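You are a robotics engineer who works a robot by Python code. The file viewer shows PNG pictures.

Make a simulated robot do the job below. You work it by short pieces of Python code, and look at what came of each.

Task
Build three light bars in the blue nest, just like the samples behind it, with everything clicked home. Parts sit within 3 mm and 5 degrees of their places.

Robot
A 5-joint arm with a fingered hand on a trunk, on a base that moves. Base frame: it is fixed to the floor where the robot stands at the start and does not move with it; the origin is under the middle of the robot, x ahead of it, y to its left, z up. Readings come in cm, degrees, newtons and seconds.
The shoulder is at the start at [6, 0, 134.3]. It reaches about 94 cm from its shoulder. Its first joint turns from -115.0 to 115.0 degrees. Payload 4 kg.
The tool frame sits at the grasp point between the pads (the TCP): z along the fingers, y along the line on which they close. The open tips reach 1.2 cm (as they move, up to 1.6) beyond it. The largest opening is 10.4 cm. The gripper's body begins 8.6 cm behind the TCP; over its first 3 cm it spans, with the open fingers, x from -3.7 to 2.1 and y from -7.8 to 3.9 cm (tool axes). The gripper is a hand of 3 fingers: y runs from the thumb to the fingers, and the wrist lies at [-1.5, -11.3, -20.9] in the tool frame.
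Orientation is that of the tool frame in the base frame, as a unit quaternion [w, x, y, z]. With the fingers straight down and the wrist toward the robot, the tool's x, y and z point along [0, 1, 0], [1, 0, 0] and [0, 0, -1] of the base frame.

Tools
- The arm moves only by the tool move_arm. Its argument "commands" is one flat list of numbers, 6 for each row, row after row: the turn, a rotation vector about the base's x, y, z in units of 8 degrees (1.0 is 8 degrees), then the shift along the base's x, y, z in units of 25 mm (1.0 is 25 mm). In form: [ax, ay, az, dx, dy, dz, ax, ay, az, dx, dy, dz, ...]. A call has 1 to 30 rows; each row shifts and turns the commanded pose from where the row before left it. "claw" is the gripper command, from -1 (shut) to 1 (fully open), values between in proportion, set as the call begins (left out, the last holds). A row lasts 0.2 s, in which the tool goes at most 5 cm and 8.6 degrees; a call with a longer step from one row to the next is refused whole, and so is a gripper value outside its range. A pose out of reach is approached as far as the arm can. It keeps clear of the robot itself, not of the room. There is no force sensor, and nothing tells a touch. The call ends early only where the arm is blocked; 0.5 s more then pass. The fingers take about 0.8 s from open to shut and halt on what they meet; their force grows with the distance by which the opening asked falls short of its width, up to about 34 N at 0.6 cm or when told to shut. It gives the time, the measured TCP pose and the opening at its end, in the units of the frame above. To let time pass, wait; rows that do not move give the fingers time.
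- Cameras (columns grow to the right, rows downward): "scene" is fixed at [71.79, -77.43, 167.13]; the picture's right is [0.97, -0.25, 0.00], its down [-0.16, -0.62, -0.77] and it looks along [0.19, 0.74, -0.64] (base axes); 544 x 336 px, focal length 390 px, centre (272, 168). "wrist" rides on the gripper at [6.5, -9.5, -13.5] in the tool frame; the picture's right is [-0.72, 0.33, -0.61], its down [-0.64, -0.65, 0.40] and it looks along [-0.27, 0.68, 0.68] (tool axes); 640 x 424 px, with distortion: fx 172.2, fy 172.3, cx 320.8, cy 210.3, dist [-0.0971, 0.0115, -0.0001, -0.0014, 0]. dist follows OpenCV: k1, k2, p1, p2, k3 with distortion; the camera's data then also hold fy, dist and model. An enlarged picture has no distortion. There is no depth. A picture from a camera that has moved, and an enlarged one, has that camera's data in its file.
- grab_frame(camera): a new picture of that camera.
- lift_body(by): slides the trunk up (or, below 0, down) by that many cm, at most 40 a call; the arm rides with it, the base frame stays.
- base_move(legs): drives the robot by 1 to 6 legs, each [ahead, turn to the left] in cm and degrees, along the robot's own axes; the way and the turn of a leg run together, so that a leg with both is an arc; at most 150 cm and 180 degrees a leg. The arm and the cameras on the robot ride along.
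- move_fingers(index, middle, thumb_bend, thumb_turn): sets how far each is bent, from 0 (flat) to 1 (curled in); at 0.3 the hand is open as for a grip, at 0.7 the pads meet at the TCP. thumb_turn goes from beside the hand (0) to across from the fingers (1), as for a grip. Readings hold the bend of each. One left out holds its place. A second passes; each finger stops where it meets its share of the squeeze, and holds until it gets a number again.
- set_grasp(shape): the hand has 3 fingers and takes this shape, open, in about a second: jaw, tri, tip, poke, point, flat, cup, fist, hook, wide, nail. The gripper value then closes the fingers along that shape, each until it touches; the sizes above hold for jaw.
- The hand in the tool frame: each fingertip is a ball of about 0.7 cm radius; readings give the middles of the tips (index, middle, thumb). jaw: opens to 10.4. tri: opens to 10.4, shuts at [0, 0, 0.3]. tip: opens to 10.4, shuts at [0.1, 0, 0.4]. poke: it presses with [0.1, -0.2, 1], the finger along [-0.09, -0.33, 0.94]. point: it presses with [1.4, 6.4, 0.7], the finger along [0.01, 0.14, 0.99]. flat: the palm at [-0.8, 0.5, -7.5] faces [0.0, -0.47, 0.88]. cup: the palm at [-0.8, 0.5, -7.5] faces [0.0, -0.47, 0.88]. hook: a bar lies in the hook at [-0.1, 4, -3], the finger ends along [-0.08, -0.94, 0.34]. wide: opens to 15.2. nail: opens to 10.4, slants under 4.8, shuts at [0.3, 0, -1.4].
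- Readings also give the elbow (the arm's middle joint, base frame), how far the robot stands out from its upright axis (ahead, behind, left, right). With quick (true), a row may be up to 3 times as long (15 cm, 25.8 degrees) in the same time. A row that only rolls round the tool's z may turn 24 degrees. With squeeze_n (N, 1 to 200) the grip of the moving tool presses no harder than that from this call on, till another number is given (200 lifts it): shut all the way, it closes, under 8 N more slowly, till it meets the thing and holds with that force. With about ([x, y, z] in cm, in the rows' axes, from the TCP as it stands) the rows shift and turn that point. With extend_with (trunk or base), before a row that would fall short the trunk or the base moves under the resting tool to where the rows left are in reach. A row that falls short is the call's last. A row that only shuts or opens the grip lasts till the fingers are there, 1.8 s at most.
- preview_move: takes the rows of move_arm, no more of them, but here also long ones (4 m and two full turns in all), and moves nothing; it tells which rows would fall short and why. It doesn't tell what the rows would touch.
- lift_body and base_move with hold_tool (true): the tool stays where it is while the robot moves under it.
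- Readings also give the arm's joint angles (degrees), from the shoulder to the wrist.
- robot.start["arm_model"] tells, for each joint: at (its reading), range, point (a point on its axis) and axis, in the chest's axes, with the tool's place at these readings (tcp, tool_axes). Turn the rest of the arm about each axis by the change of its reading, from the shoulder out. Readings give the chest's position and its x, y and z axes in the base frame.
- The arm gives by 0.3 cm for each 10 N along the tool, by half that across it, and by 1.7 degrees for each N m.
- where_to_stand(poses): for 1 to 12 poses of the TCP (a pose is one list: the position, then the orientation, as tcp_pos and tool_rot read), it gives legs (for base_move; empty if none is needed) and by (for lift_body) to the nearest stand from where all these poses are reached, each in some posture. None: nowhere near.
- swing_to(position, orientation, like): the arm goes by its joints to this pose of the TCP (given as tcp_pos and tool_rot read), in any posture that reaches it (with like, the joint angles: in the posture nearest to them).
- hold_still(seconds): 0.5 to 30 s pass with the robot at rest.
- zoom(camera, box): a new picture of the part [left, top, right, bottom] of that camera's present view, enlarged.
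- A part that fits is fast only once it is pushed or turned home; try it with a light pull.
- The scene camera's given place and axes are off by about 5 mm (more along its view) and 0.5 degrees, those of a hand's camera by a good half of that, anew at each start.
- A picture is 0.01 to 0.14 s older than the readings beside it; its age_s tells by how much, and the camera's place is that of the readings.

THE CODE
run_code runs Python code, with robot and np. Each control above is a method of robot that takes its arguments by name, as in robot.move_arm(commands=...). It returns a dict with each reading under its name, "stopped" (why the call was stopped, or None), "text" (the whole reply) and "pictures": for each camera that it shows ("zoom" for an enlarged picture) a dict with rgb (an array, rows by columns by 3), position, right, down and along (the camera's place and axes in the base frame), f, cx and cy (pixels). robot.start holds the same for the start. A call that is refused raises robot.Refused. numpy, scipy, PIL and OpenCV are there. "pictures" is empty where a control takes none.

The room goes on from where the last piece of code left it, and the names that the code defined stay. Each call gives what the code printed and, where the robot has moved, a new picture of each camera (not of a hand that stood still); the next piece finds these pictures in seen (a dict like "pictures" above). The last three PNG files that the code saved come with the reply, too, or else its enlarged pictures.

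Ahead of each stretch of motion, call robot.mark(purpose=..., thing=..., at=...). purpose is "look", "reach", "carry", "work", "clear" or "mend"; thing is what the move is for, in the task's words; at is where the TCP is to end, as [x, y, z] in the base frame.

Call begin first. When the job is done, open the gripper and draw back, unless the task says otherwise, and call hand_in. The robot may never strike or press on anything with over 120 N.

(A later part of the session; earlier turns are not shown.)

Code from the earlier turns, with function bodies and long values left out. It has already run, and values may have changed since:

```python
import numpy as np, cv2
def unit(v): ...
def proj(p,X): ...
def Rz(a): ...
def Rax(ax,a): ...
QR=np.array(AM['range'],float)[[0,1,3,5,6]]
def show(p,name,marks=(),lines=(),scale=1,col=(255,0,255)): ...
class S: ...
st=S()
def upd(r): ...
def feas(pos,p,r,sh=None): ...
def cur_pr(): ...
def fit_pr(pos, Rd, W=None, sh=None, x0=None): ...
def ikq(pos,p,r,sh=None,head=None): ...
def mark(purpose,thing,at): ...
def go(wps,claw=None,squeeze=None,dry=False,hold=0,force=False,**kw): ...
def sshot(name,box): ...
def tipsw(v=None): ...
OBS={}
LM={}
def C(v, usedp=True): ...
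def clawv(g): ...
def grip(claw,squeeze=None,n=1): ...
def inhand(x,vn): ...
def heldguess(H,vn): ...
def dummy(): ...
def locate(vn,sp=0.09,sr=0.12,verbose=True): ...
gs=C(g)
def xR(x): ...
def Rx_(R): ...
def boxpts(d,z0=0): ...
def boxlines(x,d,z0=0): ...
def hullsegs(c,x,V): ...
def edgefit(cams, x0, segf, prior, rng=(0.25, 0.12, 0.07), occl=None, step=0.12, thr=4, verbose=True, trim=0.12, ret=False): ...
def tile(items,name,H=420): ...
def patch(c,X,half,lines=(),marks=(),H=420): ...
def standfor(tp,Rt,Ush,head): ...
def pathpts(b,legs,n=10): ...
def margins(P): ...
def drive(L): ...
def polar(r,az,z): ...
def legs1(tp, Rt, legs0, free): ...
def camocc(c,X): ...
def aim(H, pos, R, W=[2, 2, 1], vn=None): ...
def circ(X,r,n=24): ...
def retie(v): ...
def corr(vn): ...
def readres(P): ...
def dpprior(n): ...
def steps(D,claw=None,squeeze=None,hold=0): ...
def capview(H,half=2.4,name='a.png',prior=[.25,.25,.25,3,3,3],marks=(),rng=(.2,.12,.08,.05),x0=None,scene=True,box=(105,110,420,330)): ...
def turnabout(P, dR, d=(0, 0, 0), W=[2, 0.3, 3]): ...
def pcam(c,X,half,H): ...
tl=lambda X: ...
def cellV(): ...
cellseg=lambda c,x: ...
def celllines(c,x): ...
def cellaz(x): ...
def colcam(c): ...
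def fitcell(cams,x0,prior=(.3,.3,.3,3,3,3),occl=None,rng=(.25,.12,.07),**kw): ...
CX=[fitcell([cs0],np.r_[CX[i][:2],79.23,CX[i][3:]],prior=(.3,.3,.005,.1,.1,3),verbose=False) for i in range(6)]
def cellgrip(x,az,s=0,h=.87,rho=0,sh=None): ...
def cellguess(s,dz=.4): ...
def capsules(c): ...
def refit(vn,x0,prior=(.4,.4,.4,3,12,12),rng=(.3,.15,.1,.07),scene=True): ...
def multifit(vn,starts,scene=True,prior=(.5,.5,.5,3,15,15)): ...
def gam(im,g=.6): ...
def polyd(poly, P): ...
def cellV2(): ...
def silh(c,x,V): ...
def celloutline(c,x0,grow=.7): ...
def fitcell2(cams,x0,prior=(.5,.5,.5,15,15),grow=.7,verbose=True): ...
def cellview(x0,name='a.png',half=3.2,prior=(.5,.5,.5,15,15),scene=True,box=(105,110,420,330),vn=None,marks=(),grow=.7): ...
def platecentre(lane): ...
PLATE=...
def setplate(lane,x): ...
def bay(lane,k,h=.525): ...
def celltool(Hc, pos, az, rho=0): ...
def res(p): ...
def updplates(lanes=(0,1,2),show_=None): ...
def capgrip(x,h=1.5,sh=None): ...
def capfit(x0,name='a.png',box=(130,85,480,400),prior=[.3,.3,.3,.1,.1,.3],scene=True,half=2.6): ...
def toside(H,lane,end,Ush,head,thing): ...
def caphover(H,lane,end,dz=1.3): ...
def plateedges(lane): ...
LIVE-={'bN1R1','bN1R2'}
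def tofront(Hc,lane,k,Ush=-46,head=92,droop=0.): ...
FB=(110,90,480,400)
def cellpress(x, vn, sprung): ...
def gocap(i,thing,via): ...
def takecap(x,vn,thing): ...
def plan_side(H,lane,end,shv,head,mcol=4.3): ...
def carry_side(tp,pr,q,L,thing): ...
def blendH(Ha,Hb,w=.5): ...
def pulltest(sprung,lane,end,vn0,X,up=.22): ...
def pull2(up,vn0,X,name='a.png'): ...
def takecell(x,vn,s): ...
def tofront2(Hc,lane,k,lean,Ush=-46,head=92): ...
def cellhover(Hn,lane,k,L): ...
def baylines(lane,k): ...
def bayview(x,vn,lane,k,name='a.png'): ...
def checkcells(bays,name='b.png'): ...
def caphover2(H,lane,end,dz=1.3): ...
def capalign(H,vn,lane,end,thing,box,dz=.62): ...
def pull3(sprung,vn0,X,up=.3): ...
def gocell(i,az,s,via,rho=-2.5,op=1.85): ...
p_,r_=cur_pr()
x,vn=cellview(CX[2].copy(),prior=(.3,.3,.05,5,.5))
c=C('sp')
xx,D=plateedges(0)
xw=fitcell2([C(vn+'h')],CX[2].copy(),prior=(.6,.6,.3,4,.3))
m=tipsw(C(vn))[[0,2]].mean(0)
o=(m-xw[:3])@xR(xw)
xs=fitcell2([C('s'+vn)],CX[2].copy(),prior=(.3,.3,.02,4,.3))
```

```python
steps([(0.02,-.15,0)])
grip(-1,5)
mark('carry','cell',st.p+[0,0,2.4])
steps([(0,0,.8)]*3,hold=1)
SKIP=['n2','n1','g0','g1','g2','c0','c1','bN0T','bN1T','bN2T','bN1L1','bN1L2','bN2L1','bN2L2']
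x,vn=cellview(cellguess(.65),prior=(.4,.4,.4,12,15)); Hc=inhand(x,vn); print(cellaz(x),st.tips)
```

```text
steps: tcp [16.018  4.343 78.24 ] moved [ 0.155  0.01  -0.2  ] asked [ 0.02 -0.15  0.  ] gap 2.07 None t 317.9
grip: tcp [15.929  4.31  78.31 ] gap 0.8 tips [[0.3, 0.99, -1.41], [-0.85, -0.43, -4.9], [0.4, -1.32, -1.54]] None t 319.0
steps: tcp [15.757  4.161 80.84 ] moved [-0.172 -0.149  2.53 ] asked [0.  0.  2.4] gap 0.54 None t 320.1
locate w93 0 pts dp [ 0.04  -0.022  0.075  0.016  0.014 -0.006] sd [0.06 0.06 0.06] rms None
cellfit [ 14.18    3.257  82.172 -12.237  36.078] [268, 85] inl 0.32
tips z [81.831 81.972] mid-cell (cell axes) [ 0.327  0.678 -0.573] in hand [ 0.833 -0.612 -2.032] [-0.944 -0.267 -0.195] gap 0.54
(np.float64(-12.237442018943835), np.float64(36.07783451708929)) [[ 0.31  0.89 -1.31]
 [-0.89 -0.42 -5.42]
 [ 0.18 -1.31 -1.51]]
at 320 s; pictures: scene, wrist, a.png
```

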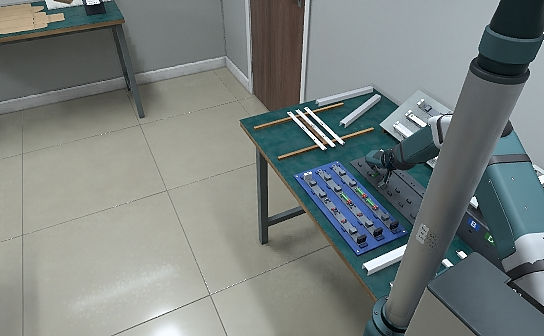

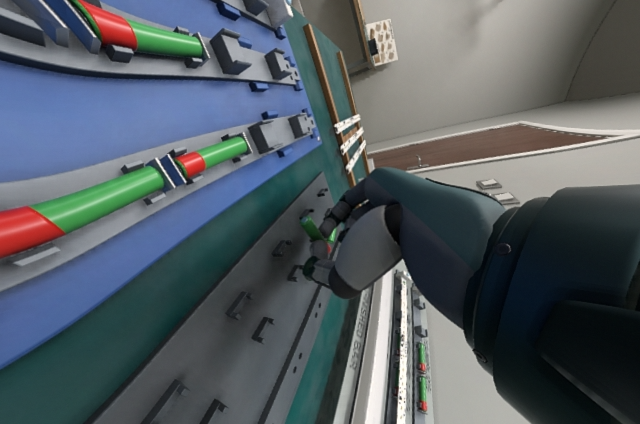

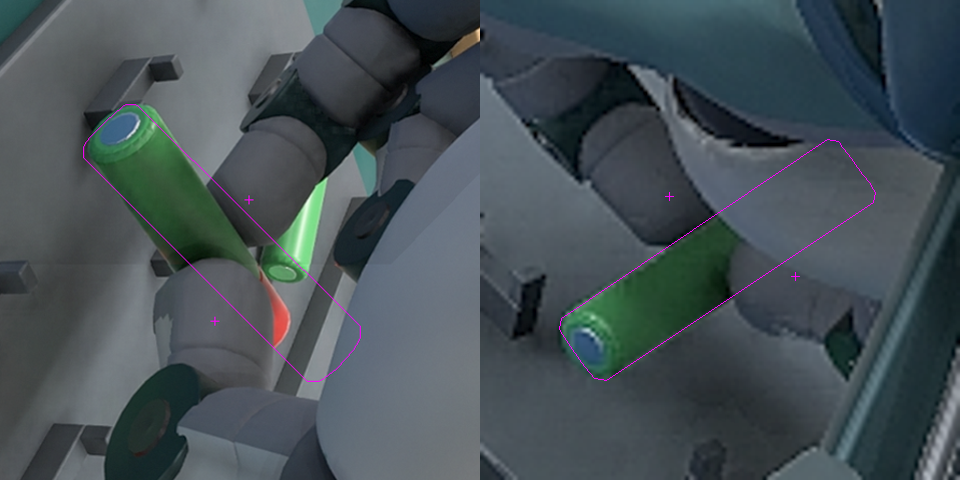

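```python
mark('carry','cell',bay(1,1))
go([(st.p+[-1,-2,3],46,-32),(polar(47,st.base[2]+62,87),48,-24)],v=3.5,blend=3,acc=1.0)
Hg=(np.array([.88,-.08,-1.03]),Rax([0,1,0],17)@np.array([[-1,0,0],[0,1,0],[0,0,-1.]]))
x,vn=cellview(lambda v: heldguess(Hg,v),prior=(.4,.4,.4,12,12)); Hc2=inhand(x,vn); print(cellaz(x),st.tips)
```

```text
go 10 rows: tcp [  6.916 -18.662  86.83 ] err [ 0.068  0.035 -0.17 ] [ 0.073 -0.431  0.171] gap 0.44 stop None
["joints allow a turn about the tool's z of: [0.0, 0.0]"]
locate w94 2 pts dp [-0.046 -0.064 -0.011 -0.035  0.001  0.004] sd [0.021 0.027 0.036] rms 0.21
cellfit [  5.816 -18.816  87.678  -2.207  -4.174] [354, 103] inl 0.85
tips z [88.019 88.13 ] mid-cell (cell axes) [ 0.488 -0.033  0.433] in hand [ 0.829 -0.2   -1.179] [-0.937 -0.002  0.349] gap 0.44
(np.float64(-2.207115955656172), np.float64(-4.174293290680548)) [[ 0.26  0.88 -1.32]
 [-0.88 -0.35 -5.45]
 [ 0.18 -1.31 -1.51]]
at 322 s; pictures: scene, wrist, a.png
```

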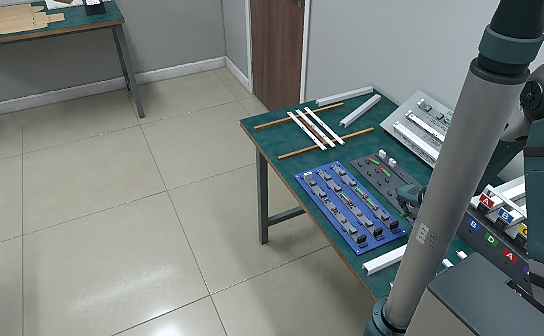

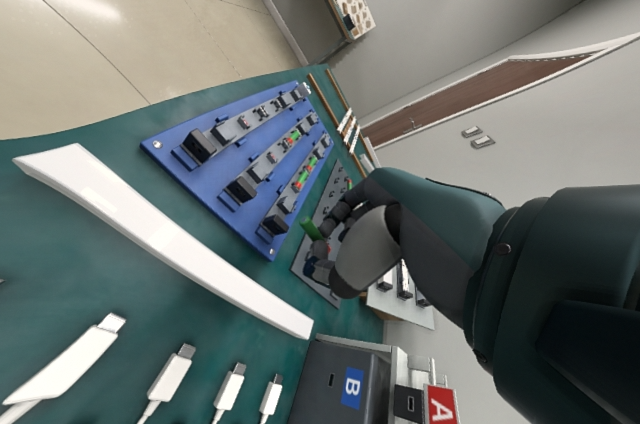

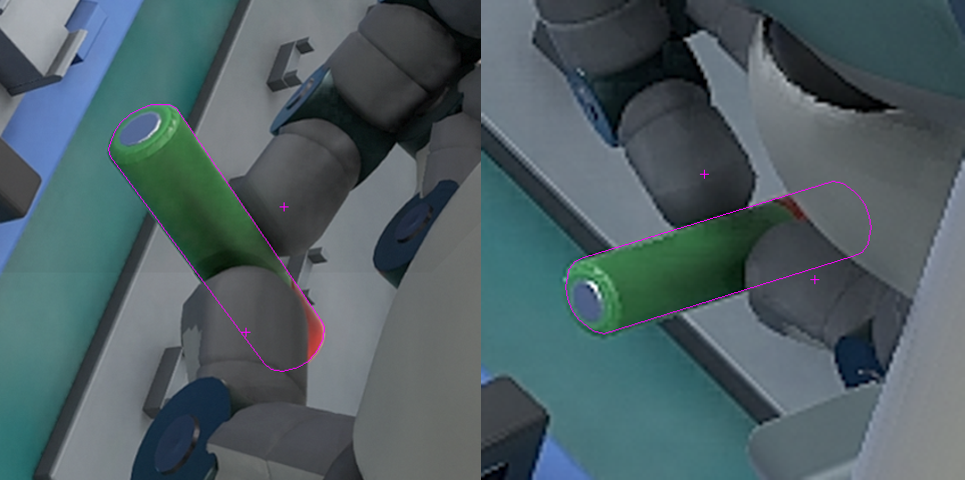

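```python
def cellH(lean,red=-1,s=.55):
    # nominal grip: red=-1: red end along tool -x; +1: along tool +x
    Rm=Rax([0,1,0],lean)@np.array([[red,0,0],[0,-red,0],[0,0,-1.]]); return (np.array([.25,-.18,-1.42])-Rm[:,0]*s-Rm[:,2]*.42,Rm)
for k in(0,1):
    for lean in(16,18,20):
        Hn=cellH(lean); tp,Rt=celltool(Hn,bay(0,k),-90+PLATE[0][5]); b,sh=standfor(tp,Rt,-46,92); pr,e=fit_pr(tp,Rt,sh=sh); print('normal',k,lean,Hn[0],sh[1].round(1),pr,ikq(tp,*pr,sh=sh,head=92))
for k in(0,1):
    for lean in(-14,-10,-7,7,10,14):
        Hn=cellH(lean,+1,-.3); tp,Rt=celltool(Hn,bay(0,k),-90+PLATE[0][5]); b,sh=standfor(tp,Rt,-46,92); pr,e=fit_pr(tp,Rt,sh=sh); print('reversed',k,lean,sh[1].round(1),pr,e.round(1),ikq(tp,*pr,sh=sh,head=92))
print(QR)
dummy()
```

```text
normal 0 16 [ 0.894 -0.18  -1.168] 12.8 [ 50.146 -25.486] (array([111.735,  41.987, 136.4  , -38.24 , -25.486]), np.float64(32.74287364680752))
normal 0 18 [ 0.903 -0.18  -1.191] 14.8 [ 49.423 -28.374] (array([113.941,  42.389, 135.54 , -38.505, -28.374]), np.float64(33.20425597295052))
normal 0 20 [ 0.91  -0.18  -1.213] 16.7 [ 48.63  -31.175] (array([116.055,  42.85 , 134.593, -38.814, -31.175]), np.float64(33.70965256794344))
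normal 1 16 [ 0.894 -0.18  -1.168] 7.5 [ 50.146 -25.486] (array([111.735,  41.997, 136.338, -38.188, -25.486]), np.float64(32.77619815967129))
normal 1 18 [ 0.903 -0.18  -1.191] 9.4 [ 49.423 -28.374] (array([113.941,  42.399, 135.476, -38.453, -28.374]), np.float64(33.23808955568089))
normal 1 20 [ 0.91  -0.18  -1.213] 11.3 [ 48.63  -31.175] (array([116.055,  42.862, 134.529, -38.76 , -31.175]), np.float64(33.74403427029389))
reversed 0 -14 -10.3 [ 129.205 -157.508] [ 0.  0. -0.] (array([  73.847,   58.845,   88.187,   72.173, -157.508]), np.float64(55.05359222879742))
reversed 0 -10 -7.0 [ 128.142 -163.682] [ 0.  0. -0.] (array([  78.669,   56.977,   91.609,   69.556, -163.682]), np.float64(53.748132598028896))
reversed 0 -7 -4.5 [ 127.565 -168.48 ] [ 0.  0. -0.] (array([  82.459,   55.943,   93.459,   68.163, -168.48 ]), np.float64(53.02251166855585))
reversed 0 7 7.2 [127.565 168.458] [ 0. -0. -0.] (array([100.832,  55.284,  93.897,  68.385, 168.458]), np.float64(52.84886343185232))
reversed 0 10 9.7 [128.142 163.659] [ 0. -0. -0.] (array([104.621,  56.039,  92.247,  69.856, 163.659]), np.float64(53.49948523060124))
reversed 0 14 12.9 [129.205 157.486] [ 0. -0. -0.] (array([109.443,  57.538,  89.116,  72.551, 157.486]), np.float64(54.70395955058121))
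reversed 1 -14 -15.7 [ 129.205 -157.508] [ 0.  0. -0.] (array([  73.847,   58.884,   88.094,   72.227, -157.508]), np.float64(55.088295346548215))
reversed 1 -10 -12.4 [ 128.142 -163.682] [ 0.  0. -0.] (array([  78.669,   57.013,   91.522,   69.607, -163.682]), np.float64(53.78203538426666))
reversed 1 -7 -9.9 [ 127.565 -168.48 ] [ 0.  0. -0.] (array([  82.459,   55.978,   93.375,   68.213, -168.48 ]), np.float64(53.05597427665233))
reversed 1 7 1.8 [127.565 168.458] [ 0. -0. -0.] (array([100.832,  55.319,  93.813,  68.434, 168.458]), np.float64(52.882319196941424))
reversed 1 10 4.3 [128.142 163.659] [ 0. -0. -0.] (array([104.621,  56.075,  92.16 ,  69.906, 163.659]), np.float64(53.53337687801463))
reversed 1 14 7.5 [129.205 157.486] [ 0. -0. -0.] (array([109.443,  57.577,  89.024,  72.604, 157.486]), np.float64(54.73864369966317))
[[-112.  112.]
 [ -18.  155.]
 [   2.  147.]
 [-115.  115.]
 [-172.  172.]]
at 322 s; pictures: a.png
```

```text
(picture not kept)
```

```python
Hn,tp,Rt,L=tofront2(Hc2,0,1,17.3,Ush=-46,head=86)
print(pathpts(st.base,L,2))
def cellhover(Hn,lane,k,L):
    tp,Rt=celltool(Hn,bay(lane,k),-90+PLATE[lane][5]); mark('carry','cell',tp)
    drive(L); pr,e=fit_pr(tp,Rt,W=[1,2,2]); print(pr,e,st.gap); tp=bay(lane,k)-feas(tp,*pr)[0]@Hn[0]
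    r=np.linalg.norm((tp-st.sh)[:2]); a=np.degrees(np.arctan2(*(tp-st.sh)[1::-1]))
    go([(polar(46,60,88),*pr),(polar(min(r,49),a+15,87),*pr),(tp+[0,0,4.5],*pr),(tp+[0,0,1.5],*pr,2)],cyl=True,v=4.8,w=8.3,blend=3,acc=1.2,hold=1)
cellhover(Hn,0,1,L)
```

```text
axis [-0.955  0.     0.297] [-0.937 -0.002  0.349]
[-6.131 -6.962 79.169] [-46.419   2.796  86.   ] [-46.      8.782 112.31 ] [ 49.684 -27.373] (array([107.179,  42.292, 135.739, -38.347, -27.373]), np.float64(33.0974557891984))
legs [[-26.34, 65.51], [32.72, 42.87], [51.08, -28.81]] cost 8.0 margins [np.float64(4.3), np.float64(8.7), np.float64(27.7)]
[[-16.085 -63.063   6.43 ]
 [-28.06  -68.098  39.185]
 [-35.407 -78.813  71.94 ]
 [-33.328 -62.682  93.375]
 [-37.289 -46.906 114.81 ]
 [-44.994 -22.627 100.405]
 [-46.417   2.806  86.   ]]
drive: base [-45.705   2.337  84.83 ] err [ 0.712 -0.469 -1.17 ] sh [-45.107   8.739 112.388] t 330.5 None []
[ 49.615 -27.76 ] [-0.254  0.025 -0.052] 0.4
go 32 rows: tcp [-6.077 -7.059 80.81 ] err [ 0.056 -0.092  0.136] [-0.024  0.05   0.081] gap 0.4 stop None
["joints allow a turn about the tool's z of: [0.0, 0.0]"]
at 338 s; pictures: scene, wrist
```

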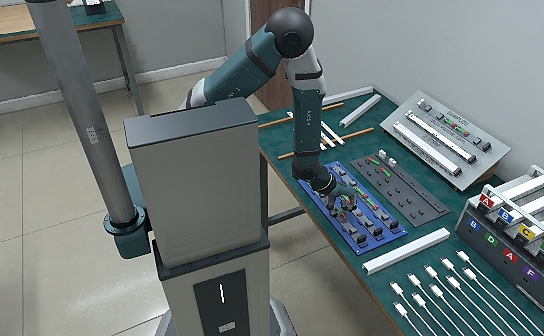

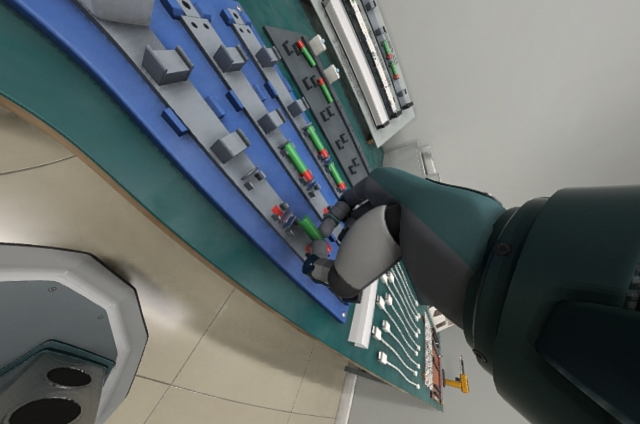

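```python
def barsegs(ends):
    def f(c,x):
        out=[]
        for s in(-1,1):
            out+=[(np.array([s*1.28,-14,0 if s>0 else -.0]),np.array([s*1.28,13,0.]))]
        for e in ends:
            V=boxpts([2.5,.93,2.25])+[0,{'R':-14.89,'L':14.89}[e],0]; out+=hullsegs(c,x,V)
        return out
    return f
def fitplate(lane,ends,cam,occl=None,apply=False):
    x0=PLATE[lane].copy(); x=edgefit([cam],x0,barsegs(ends),[.2,.2,.002,.002,.005,.4],rng=(.2,.1,.07),thr=2,step=.15,occl=occl,verbose=False); print(lane,x-x0); return x
c=C('sp')   # taken from the side, nest in full view
for l,e in((0,'R'),(1,'R'),(2,'R'),(0,'L')): fitplate(l,e,c)
SKIP=['c0','n2','c1']; B=bay(0,1)
x,vn=cellview(lambda v: heldguess(Hn,v),box=FB,marks=[B]); Hc=inhand(x,vn); print('x-B',x[:3]-B,cellaz(x),[n for v,n in OBS if v==vn]); bayview(x,vn,0,1)
```

```text
0 [-0.008 -0.049  0.     0.    -0.    -0.028]
1 [-0.021  0.011  0.     0.    -0.    -0.001]
2 [-0.006  0.014  0.     0.    -0.     0.013]
0 [-0.008 -0.017  0.     0.    -0.    -0.096]
locate w95 1 pts dp [ 0.06   0.03  -0.023  0.041 -0.036 -0.009] sd [0.032 0.056 0.043] rms 0.46
cellfit [ -6.277  -5.797  81.526 -90.393   0.11 ] [341, 103] inl 0.79
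tips z [81.79  82.041] mid-cell (cell axes) [ 0.485 -0.033  0.389] in hand [ 0.898 -0.16  -1.16 ] [-0.954 -0.014  0.3  ] gap 0.4
x-B [0.062 0.025 1.478] (np.float64(-90.39325588797642), np.float64(0.11009092229495399)) ['n4']
at 338 s; pictures: a.png
```

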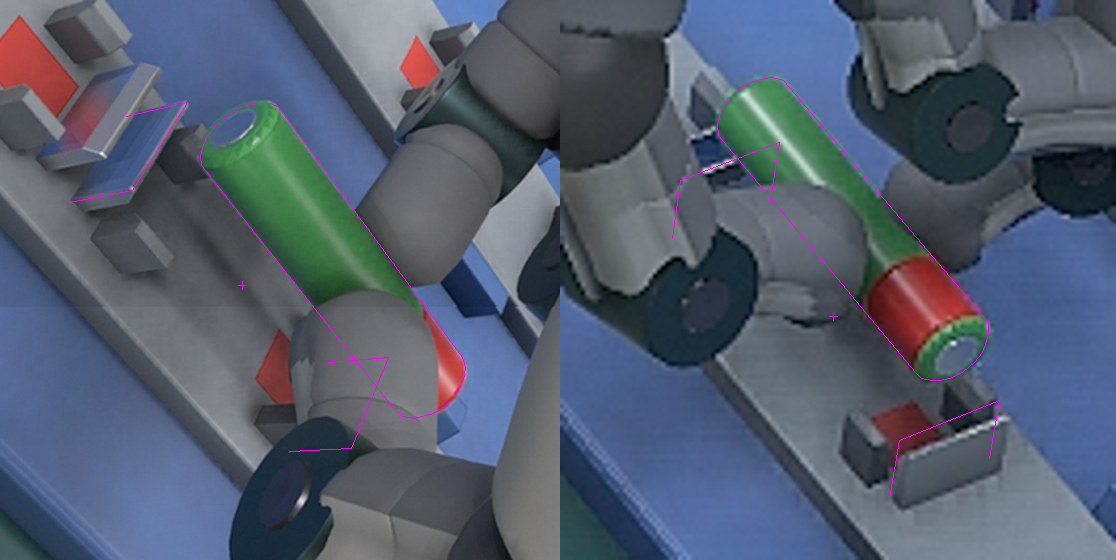

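```python
P=PLATE[0].copy(); P[:2]+=[.015,-.07]; P[5]-=.03; setplate(0,P); B=bay(0,1)
mark('work','cell',st.p+[0,0,-2])
d=B-x[:3]
steps([(d[0]*.5,d[1]*.5,-.25),(d[0]*.3,d[1]*.4,-.2)],hold=1)
x,vn=cellview(lambda v: heldguess(Hc,v),box=FB,marks=[B]); Hc=inhand(x,vn); print('x-B',x[:3]-B,cellaz(x)); bayview(x,vn,0,1)
```

```text
steps: tcp [-6.122 -7.08  80.21 ] moved [-0.045 -0.022 -0.6  ] asked [-0.039 -0.085 -0.45 ] gap 0.4 None t 338.5
locate w96 1 pts dp [ 0.067  0.024  0.081 -0.055 -0.045 -0.001] sd [0.031 0.053 0.039] rms 0.17
cellfit [ -6.341  -5.886  81.032 -90.138   0.13 ] [351, 92] inl 0.82
tips z [81.272 81.525] mid-cell (cell axes) [ 0.513 -0.025  0.366] in hand [ 0.919 -0.169 -1.191] [-0.953 -0.009  0.302] gap 0.4
x-B [-0.015  0.006  0.983] (np.float64(-90.13797119576974), np.float64(0.12954142461524673))
at 339 s; pictures: scene, wrist, a.png
```

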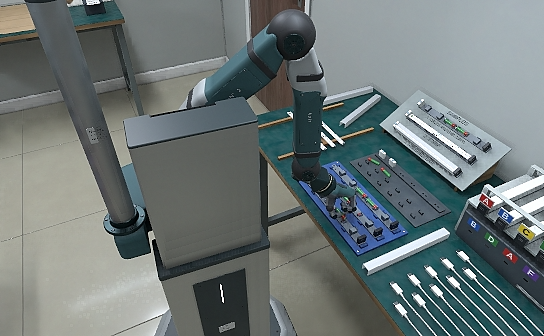

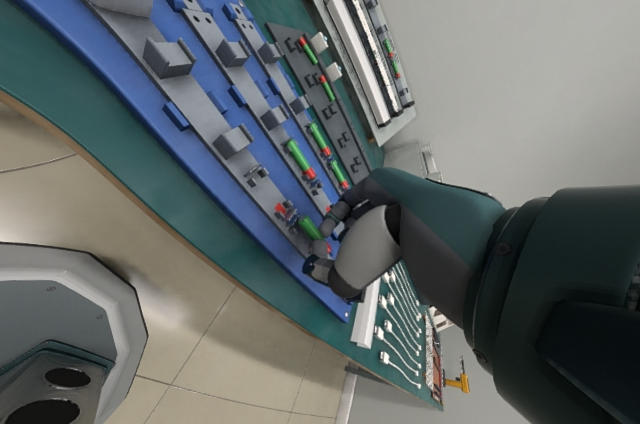

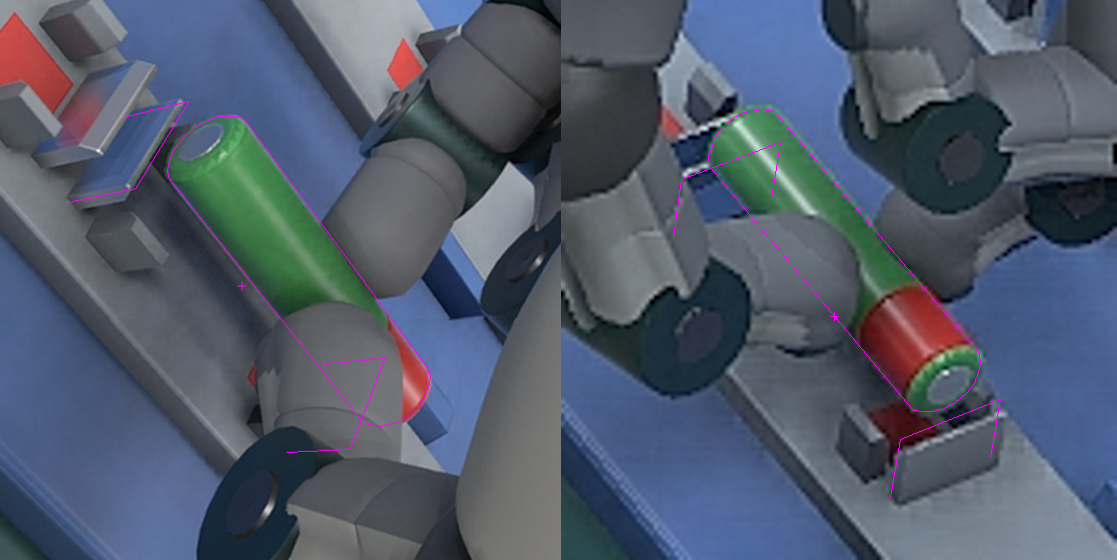

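```python
zc=st.p[2]
steps([(0.02,-.02,-.3),(0,0,-.3),(0,0,-.25)],hold=1)
x,vn=cellview(lambda v: heldguess(Hc,v),box=FB,marks=[B]); print('x-B',x[:3]-B,cellaz(x)); bayview(x,vn,0,1)
```

```text
steps: tcp [-6.128 -7.059 79.41 ] moved [-0.006  0.022 -0.8  ] asked [ 0.02 -0.02 -0.85] gap 0.5 None t 339.8
locate w97 1 pts dp [-0.     0.061  0.035 -0.062  0.007  0.038] sd [0.031 0.053 0.037] rms 0.07
cellfit [ -6.314  -5.891  80.457 -90.204  -5.412] [350, 112] inl 0.81
tips z [80.554 80.709] mid-cell (cell axes) [ 0.441 -0.014  0.217] in hand [ 0.825 -0.202 -1.413] [-0.92  -0.01   0.392] gap 0.5
x-B [0.012 0.001 0.408] (np.float64(-90.20424657637442), np.float64(-5.4120956206534645))
at 340 s; pictures: scene, wrist, a.png
```

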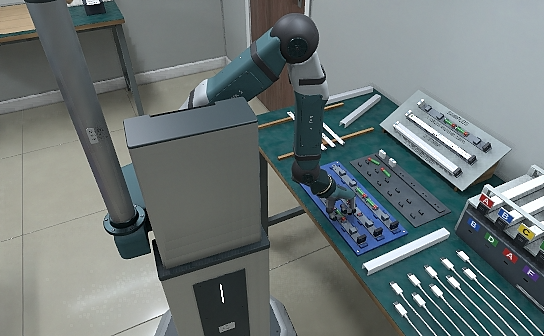

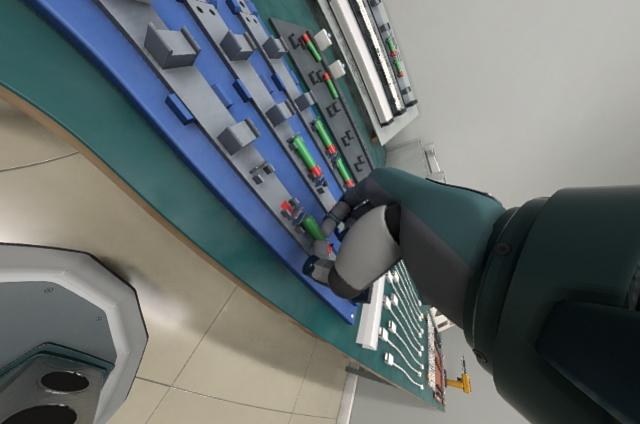

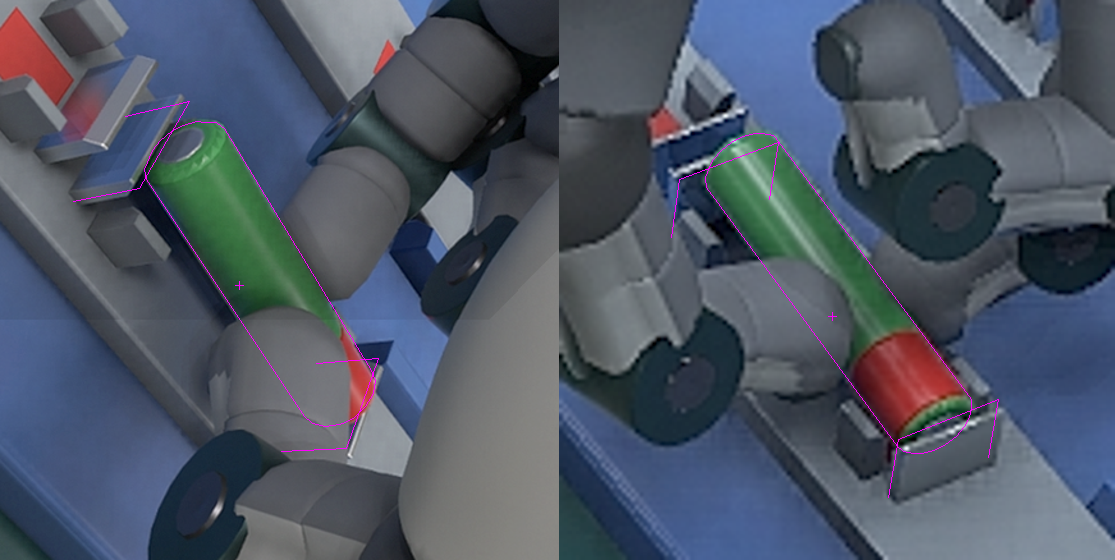

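```python
steps([(0,0,0)]+[(0,0,-.25)]*4,claw=-1,squeeze=25,hold=2)
sp=st.p[2]-(zc-1.85); print('sprung',sp)
x,vn=cellview(np.r_[B+[0,0,.1],x[3:]],box=FB,marks=[B]); print('x-B',x[:3]-B,cellaz(x),st.tips); bayview(x,vn,0,1,'b.png')
def cellpress(X,vn,sprung,op=1.7):
    # open, rise over the cell, shut and press its top at X (a point on its axis)
    c0=corr(vn); tm=st.R@np.array([.31,-.1,-1.32]); tgt=X-tm-c0; z0=st.p[2]
    steps([(0,0,sprung*.5),(0,0,sprung*.5)],claw=clawv(op),hold=2)
    d=tgt-st.p; up=82.03-tm[2]-z0
    steps([(0,0,up*.3),(d[0]*.3,d[1]*.3,up*.4),(d[0]*.6,d[1]*.7,up*.3)])
    steps([(0,0,0)],claw=-1,squeeze=34)
    d=tgt-st.p
    steps([(d[0]*.5,d[1]*.6,-.5),(0,0,-.5),(0,0,-.4),(0,0,-.3),(0,0,-.3)],hold=2)
    s=st.p[2]-(80.03-tm[2]); print('sprung',s); return s
assert abs(x[2]-B[2])<.35 and np.hypot(*(x[:2]-B[:2]))<.25
sp=cellpress(B+[.0,.15,0],vn,max(sp,.2))
x2,vn=cellview(np.r_[B,Rx_(Rz(-89.7))],box=FB,marks=[B],prior=(.1,.1,.2,1,3)); print('x-B',x2[:3]-B,cellaz(x2),st.tips); bayview(x2,vn,0,1)
```

```text
steps: tcp [-6.045 -7.055 78.99 ] moved [ 0.082  0.004 -0.42 ] asked [ 0.  0. -1.] gap 0.4 None t 341.3
sprung 0.6299999999999955
locate w98 1 pts dp [-0.    -0.048  0.02  -0.083  0.015  0.06 ] sd [0.031 0.054 0.037] rms 0.19
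cellfit [ -6.307  -5.84   80.095 -88.569  -0.653] [275, 109] inl 0.79
tips z [80.218 80.367] mid-cell (cell axes) [ 0.469 -0.013  0.203] in hand [ 0.819 -0.244 -1.38 ] [-0.949  0.02   0.314] gap 0.4
x-B [0.019 0.052 0.047] (np.float64(-88.5691371860335), np.float64(-0.653144740777046)) [[ 0.41  0.72 -1.37]
 [-0.81 -0.18 -5.76]
 [ 0.21 -1.21 -1.48]]
steps: tcp [-6.194 -7.086 78.97 ] moved [-0.149 -0.031 -0.02 ] asked [0.   0.   0.63] gap 2.05 None t 342.6
steps: tcp [-6.212 -6.409 80.73 ] moved [-0.018  0.677  1.76 ] asked [-0.013  0.631  1.878] gap 1.75 None t 343.7
steps: tcp [-6.201 -6.402 80.75 ] moved [0.012 0.008 0.02 ] asked [0 0 0] gap 0.0 None t 345.0
steps: tcp [-5.981 -6.425 79.84 ] moved [ 0.22  -0.023 -0.91 ] asked [-0.004 -0.032 -2.   ] gap 0.0 None t 346.6
sprung 0.9721537261022206
locate w99 1 pts dp [ 0.055  0.02  -0.07   0.051 -0.002  0.068] sd [0.036 0.059 0.04 ] rms 0.59
cellfit [ -6.364  -5.79   80.108 -89.164   2.774] [244, 78] inl 0.54
tips z [81.008 81.338] mid-cell (cell axes) [-0.165  0.455  1.074] in hand [ 0.443 -0.567 -0.441] [-0.968  0.001  0.25 ] gap 0.0
x-B [-0.038  0.102  0.06 ] (np.float64(-89.1635560353708), np.float64(2.773783456894673)) [[ 0.5   0.3  -1.49]
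 [-0.8  -0.2  -5.87]
 [ 0.2  -0.58 -1.75]]
at 348 s; pictures: scene, wrist, b.png, a.png
```

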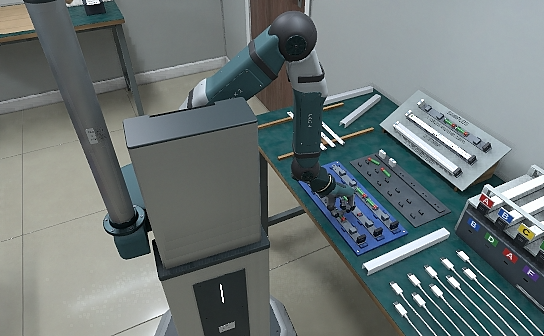

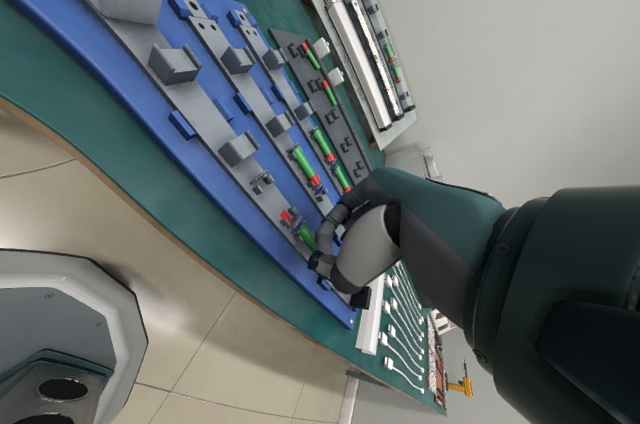

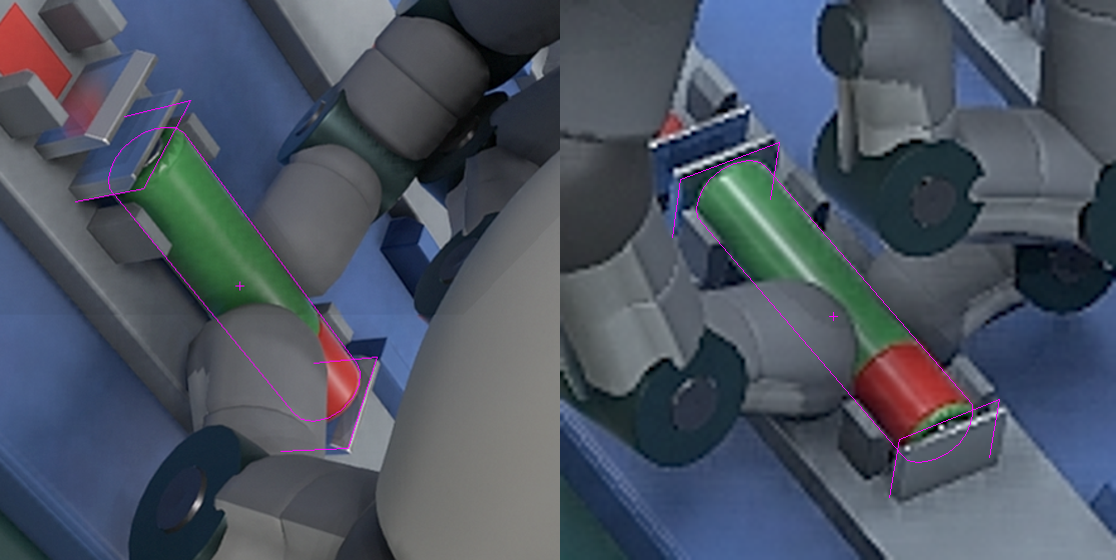

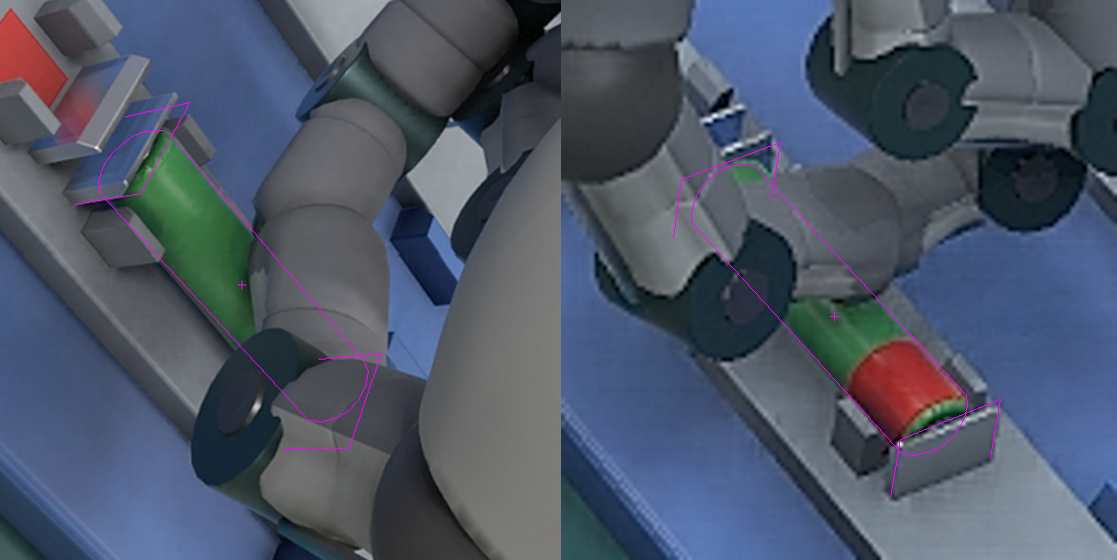

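```python
mark('clear','cell',st.p+[0,0,4])
steps([(0,0,.5),(0,0,.5)])
p_,r_=cur_pr()
def gocell2(i,az,s,via,rho=-2.5,op=1.85):
    tp,R,pr=cellgrip(CX[i],az,s,rho=rho)
    mark('reach','cell',tp)
    go(via+[(tp+[-1.5,0,5.5],*pr),(tp+[0,0,3.6],*pr,2),(tp+[0,0,2.3],*pr,1.0)],claw=clawv(op),squeeze=34,v=4.2,blend=2,acc=1.3,hold=1)
    return tp,R,pr
go([(st.p+[0,0,1.3],p_,r_)],v=1.5)
tp,R,pr=gocell2(1,2.5,-.75,[(st.p+[2,1,3.2],p_,r_+3)])
SKIP=['n2']
x,vn=cellview(CX[1].copy(),prior=(.3,.3,.05,5,.5),box=FB); print(x-CX[1],st.tips,corr(vn))
checkcells([(0,1)])
```

```text
steps: tcp [-5.936 -6.25  80.05 ] moved [0.045 0.175 0.21 ] asked [0. 0. 1.] gap 0.0 None t 348.7
go 2 rows: tcp [-6.299 -6.535 81.02 ] err [-0.363 -0.285 -0.33 ] [-0.266  0.163  0.145] gap 0.0 stop None
["joints allow a turn about the tool's z of: [0.0, 0.0]"]
cellgrip [19.411  3.853 78.162] theta 6.1 [50.09  -9.574] [ 0.006 -0.001  0.005] (array([89.871, 58.331, 90.61 , -8.851, -9.574]), np.float64(54.13420666193655))
go 11 rows: tcp [19.695  3.865 80.54 ] err [0.284 0.012 0.078] [ 0.085 -0.196  0.043] gap 1.81 stop None
["joints allow a turn about the tool's z of: [0.0, 0.0]"]
locate w100 2 pts dp [ 0.035  0.017  0.115  0.13  -0.029 -0.014] sd [0.037 0.011 0.03 ] rms 0.82
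cellfit [19.314  4.96  79.224 88.387  0.103] [368, 92] inl 0.82
tips z [81.924 81.971] mid-cell (cell axes) [-0.715 -0.13   2.725] in hand [ 1.261 -0.311  1.24 ] [ 0.992  0.072 -0.104] gap 1.81
[ 0.021  0.02  -0.006  0.076 -0.081 -0.193] [[ 0.29  1.49 -1.29]
 [-0.99 -0.32 -4.68]
 [ 0.21 -1.7  -1.48]] [-0.086 -0.017  0.063]
(0, 1) [-0.04   0.091  0.038] [-88.971  -0.351]
at 352 s; pictures: scene, wrist, a.png, b.png
```

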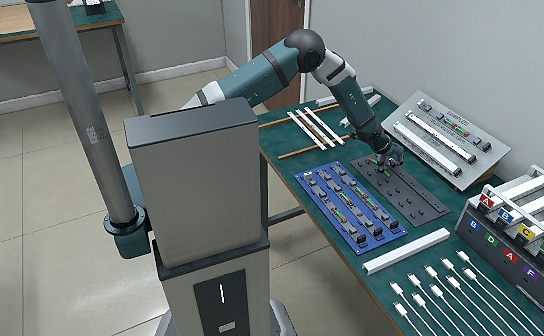

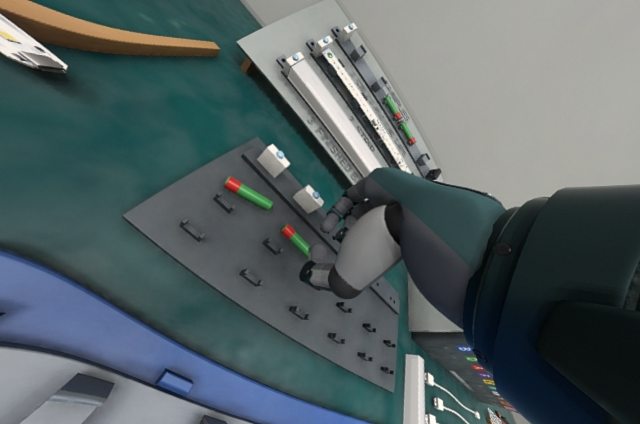

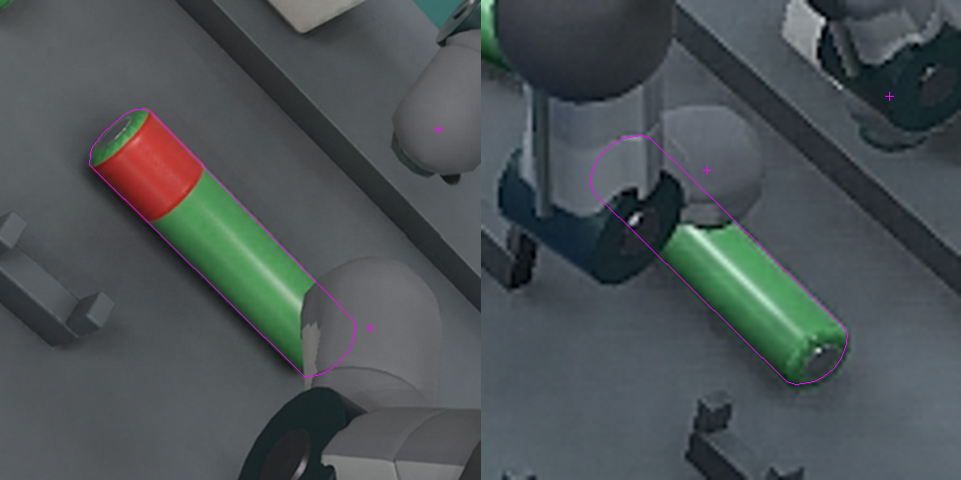

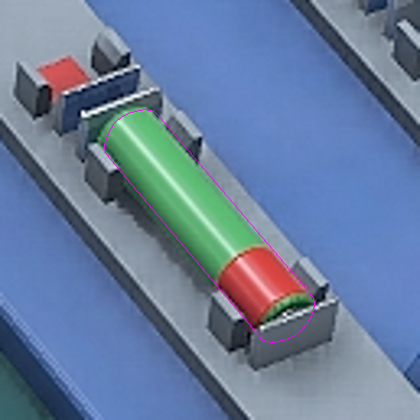

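```python
x_=takecell(x,vn,-.75)
x,vn=cellview(CX[1].copy(),prior=(.3,.3,.05,5,.5),box=FB); print(x-CX[1],st.tips,corr(vn))
tile([gam(patch(c_,np.array([21,5,80.3]),4.5,H=600),.8) for c_ in (C(vn),C('s'+vn))],'b.png',600)
```

```text
cellfit [19.305  4.97  79.237 88.347  0.114] [368] inl 0.97
wrist only [-0.009  0.01   0.013] mid [-0.724 -0.139  2.712] d [-0.14  -0.021 -0.   ] -2.3778218701523315
steps: tcp [19.554  3.924 78.22 ] moved [-0.141  0.059 -2.32 ] asked [-0.14  -0.021 -2.378] gap 1.81 None t 353.4
tips z [79.605 79.651]
locate w101 2 pts dp [0.042 0.024 0.092 0.102 0.04  0.007] sd [0.034 0.011 0.023] rms 0.42
cellfit [19.3    4.933 79.233 88.041 -0.15 ] [435, 103] inl 0.84
tips z [79.593 79.636] mid-cell (cell axes) [-0.64  -0.042  0.38 ] in hand [ 0.927 -0.116 -1.073] [ 0.992  0.077 -0.099] gap 1.81
[ 0.007 -0.007  0.003 -0.119  0.12  -0.538] [[ 0.29  1.49 -1.29]
 [-0.99 -0.32 -4.68]
 [ 0.21 -1.7  -1.48]] [-0.046 -0.019  0.05 ]
at 353 s; pictures: scene, wrist, a.png, b.png
```

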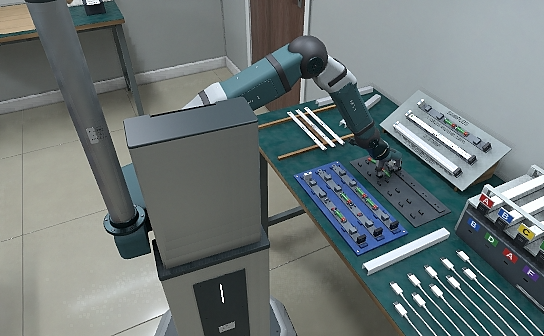

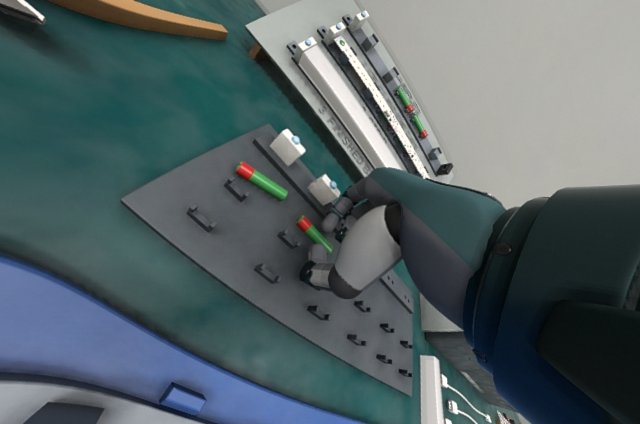

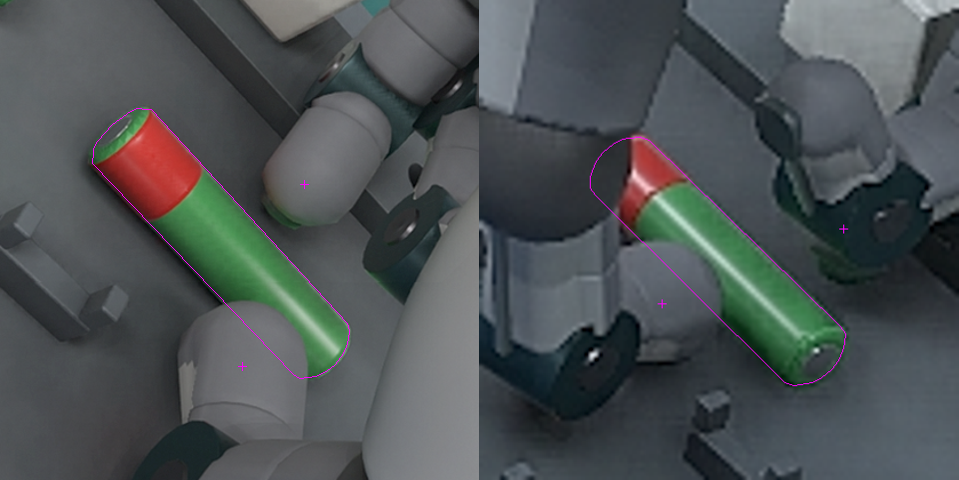

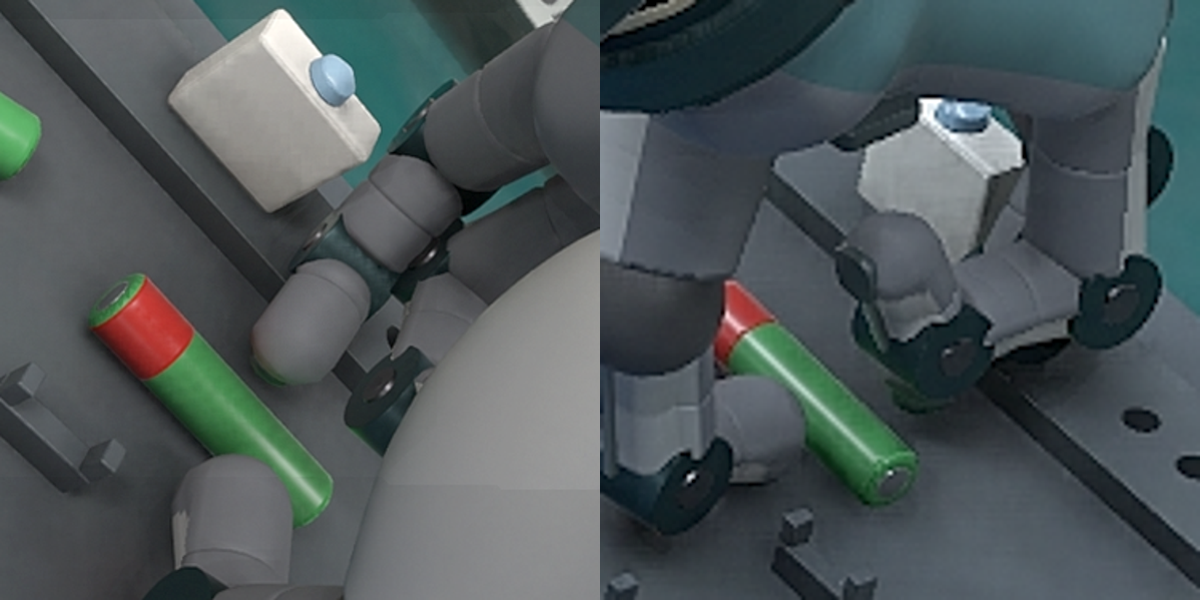

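```python
grip(-1,5)
mark('carry','cell',st.p+[0,0,2.4])
steps([(0,0,.8)]*3,hold=1)
Hg=cellH(6,+1,-.65)
x,vn=cellview(lambda v: heldguess(Hg,v),prior=(.4,.4,.4,12,12),box=FB); Hc=inhand(x,vn); print(cellaz(x),st.tips,Hg[0])
tp,Rt=celltool(Hc,bay(0,0),-90+PLATE[0][5]); pr,e=fit_pr(tp,Rt,W=[1,2,2]); print(tp,pr,e,ikq(tp,*pr))
```

```text
grip: tcp [19.513  3.922 78.2  ] gap 0.55 tips [[0.34, 0.81, -1.37], [-0.9, -0.32, -5.2], [0.36, -1.28, -1.54]] None t 354.7
steps: tcp [19.495  3.834 80.62 ] moved [-0.018 -0.088  2.42 ] asked [0.  0.  2.4] gap 0.54 None t 355.7
locate w102 2 pts dp [-0.033 -0.038  0.123  0.092  0.001  0.018] sd [0.035 0.011 0.029] rms 0.42
cellfit [19.201  4.968 81.607 90.292 -1.859] [417, 89] inl 0.85
tips z [81.992 82.059] mid-cell (cell axes) [-0.612  0.012  0.399] in hand [ 0.989 -0.22  -1.101] [ 0.997  0.037 -0.072] gap 0.54
(np.float64(90.29167778396224), np.float64(-1.8591919950583113)) [[ 0.34  0.81 -1.37]
 [-0.99 -0.32 -5.76]
 [ 0.36 -1.28 -1.54]] [ 0.94 -0.18 -1.07]
[-6.619  0.563 79.021] [127.411 164.228] [ 5.407 -0.313 -1.191] (array([ 96.138,  54.548,  95.976,  66.887, 164.228]), np.float64(52.013073017609294))
at 356 s; pictures: scene, wrist, a.png
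```

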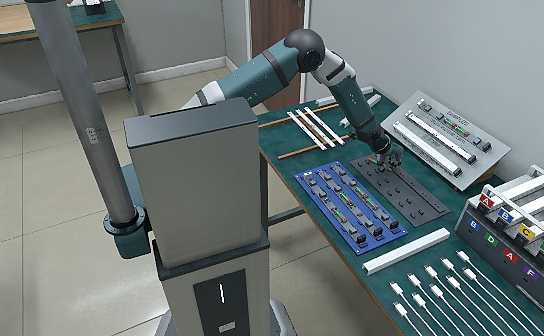

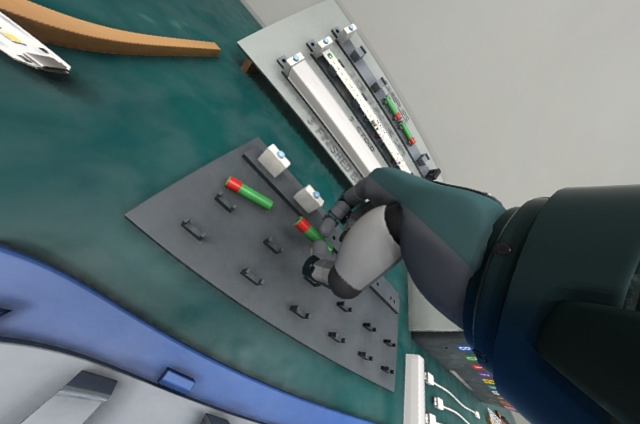

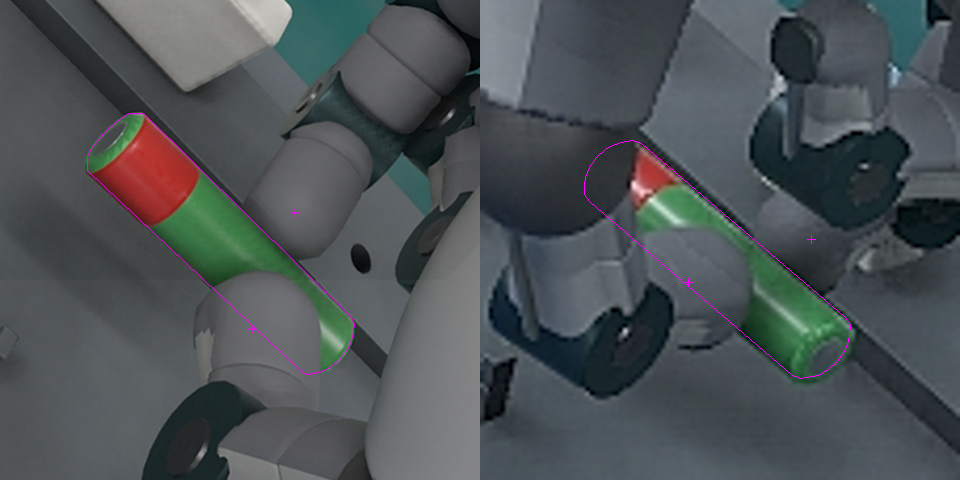

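```python
tp=bay(0,0)-feas(tp,*pr)[0]@Hc[0]
W_=[(st.p+[-1.5,0,3],53,-5),(np.array([10,3,87.5]),72,40),(np.array([-2,1.5,87.5]),110,125),(tp+[0,0,5],*pr),(tp+[0,0,1.7],*pr,2)]
PS=go(W_,v=4,w=8.0,blend=3,acc=1.0,dry=True)
print(len(PS)); print([ikq(p[0],p[2],p[3])[0].round(0).tolist() for p in PS[::4]])
dummy()
```

```text
28 rows True every row is in reach
fingertips at the last pose, as now bent (base frame): [[109.6, 0.0, 82.1], [110.5, 0.8, 86.6], [111.6, 0.6, 82.2]]
28
[[90.0, 53.0, 93.0, -5.0, -7.0], [92.0, 45.0, 98.0, 9.0, 16.0], [95.0, 40.0, 102.0, 22.0, 44.0], [96.0, 39.0, 103.0, 34.0, 71.0], [97.0, 38.0, 104.0, 46.0, 99.0], [97.0, 39.0, 104.0, 58.0, 128.0], [96.0, 46.0, 100.0, 69.0, 157.0]]
at 356 s; pictures: scene, wrist, a.png
```

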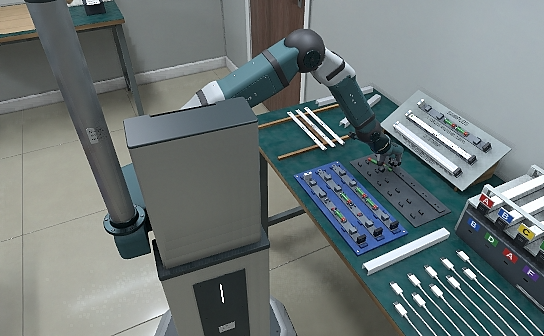

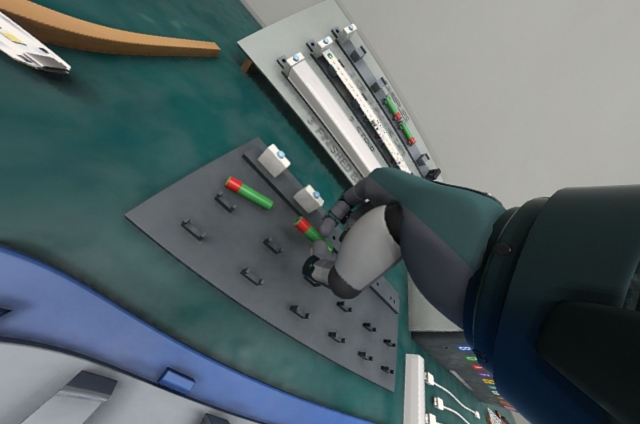

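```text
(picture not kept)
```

```python
mark('carry','cell',tp)
go(W_,v=4,w=8.0,blend=3,acc=1.0,hold=1)
c=C(sshot('sp',[290,150,420,260]))
B=bay(0,0); SKIP=['c0','c1']
x,vn=cellview(lambda v: heldguess(Hc,v),box=FB,marks=[B]); print('x-B',x[:3]-B,cellaz(x),[n for v,n in OBS if v==vn]); bayview(x,vn,0,0)
gam(show(C(vn),None,[LM[n] for v,n in OBS if v==vn],scale=.6),.8).save('b.png')
```

```text
go 28 rows: tcp [-6.604  0.633 80.84 ] err [-0.013 -0.027  0.016] [-0.192  0.014 -0.062] gap 0.56 stop None
["joints allow a turn about the tool's z of: [0.0, 0.0]"]
locate w103 0 pts dp [ 0.118  0.014  0.07  -0.051  0.054  0.022] sd [0.06 0.06 0.06] rms None
cellfit [ -6.444  -0.521  81.668 -88.571  -8.491] [274, 109] inl 0.87
tips z [82.057 82.246] mid-cell (cell axes) [-0.629 -0.032  0.395] in hand [ 0.985 -0.263 -1.07 ] [ 1.    -0.001 -0.015] gap 0.56
x-B [-0.087 -0.029  1.62 ] (np.float64(-88.57066528559218), np.float64(-8.49103627480167)) []
at 362 s; pictures: scene, wrist, a.png, b.png
```

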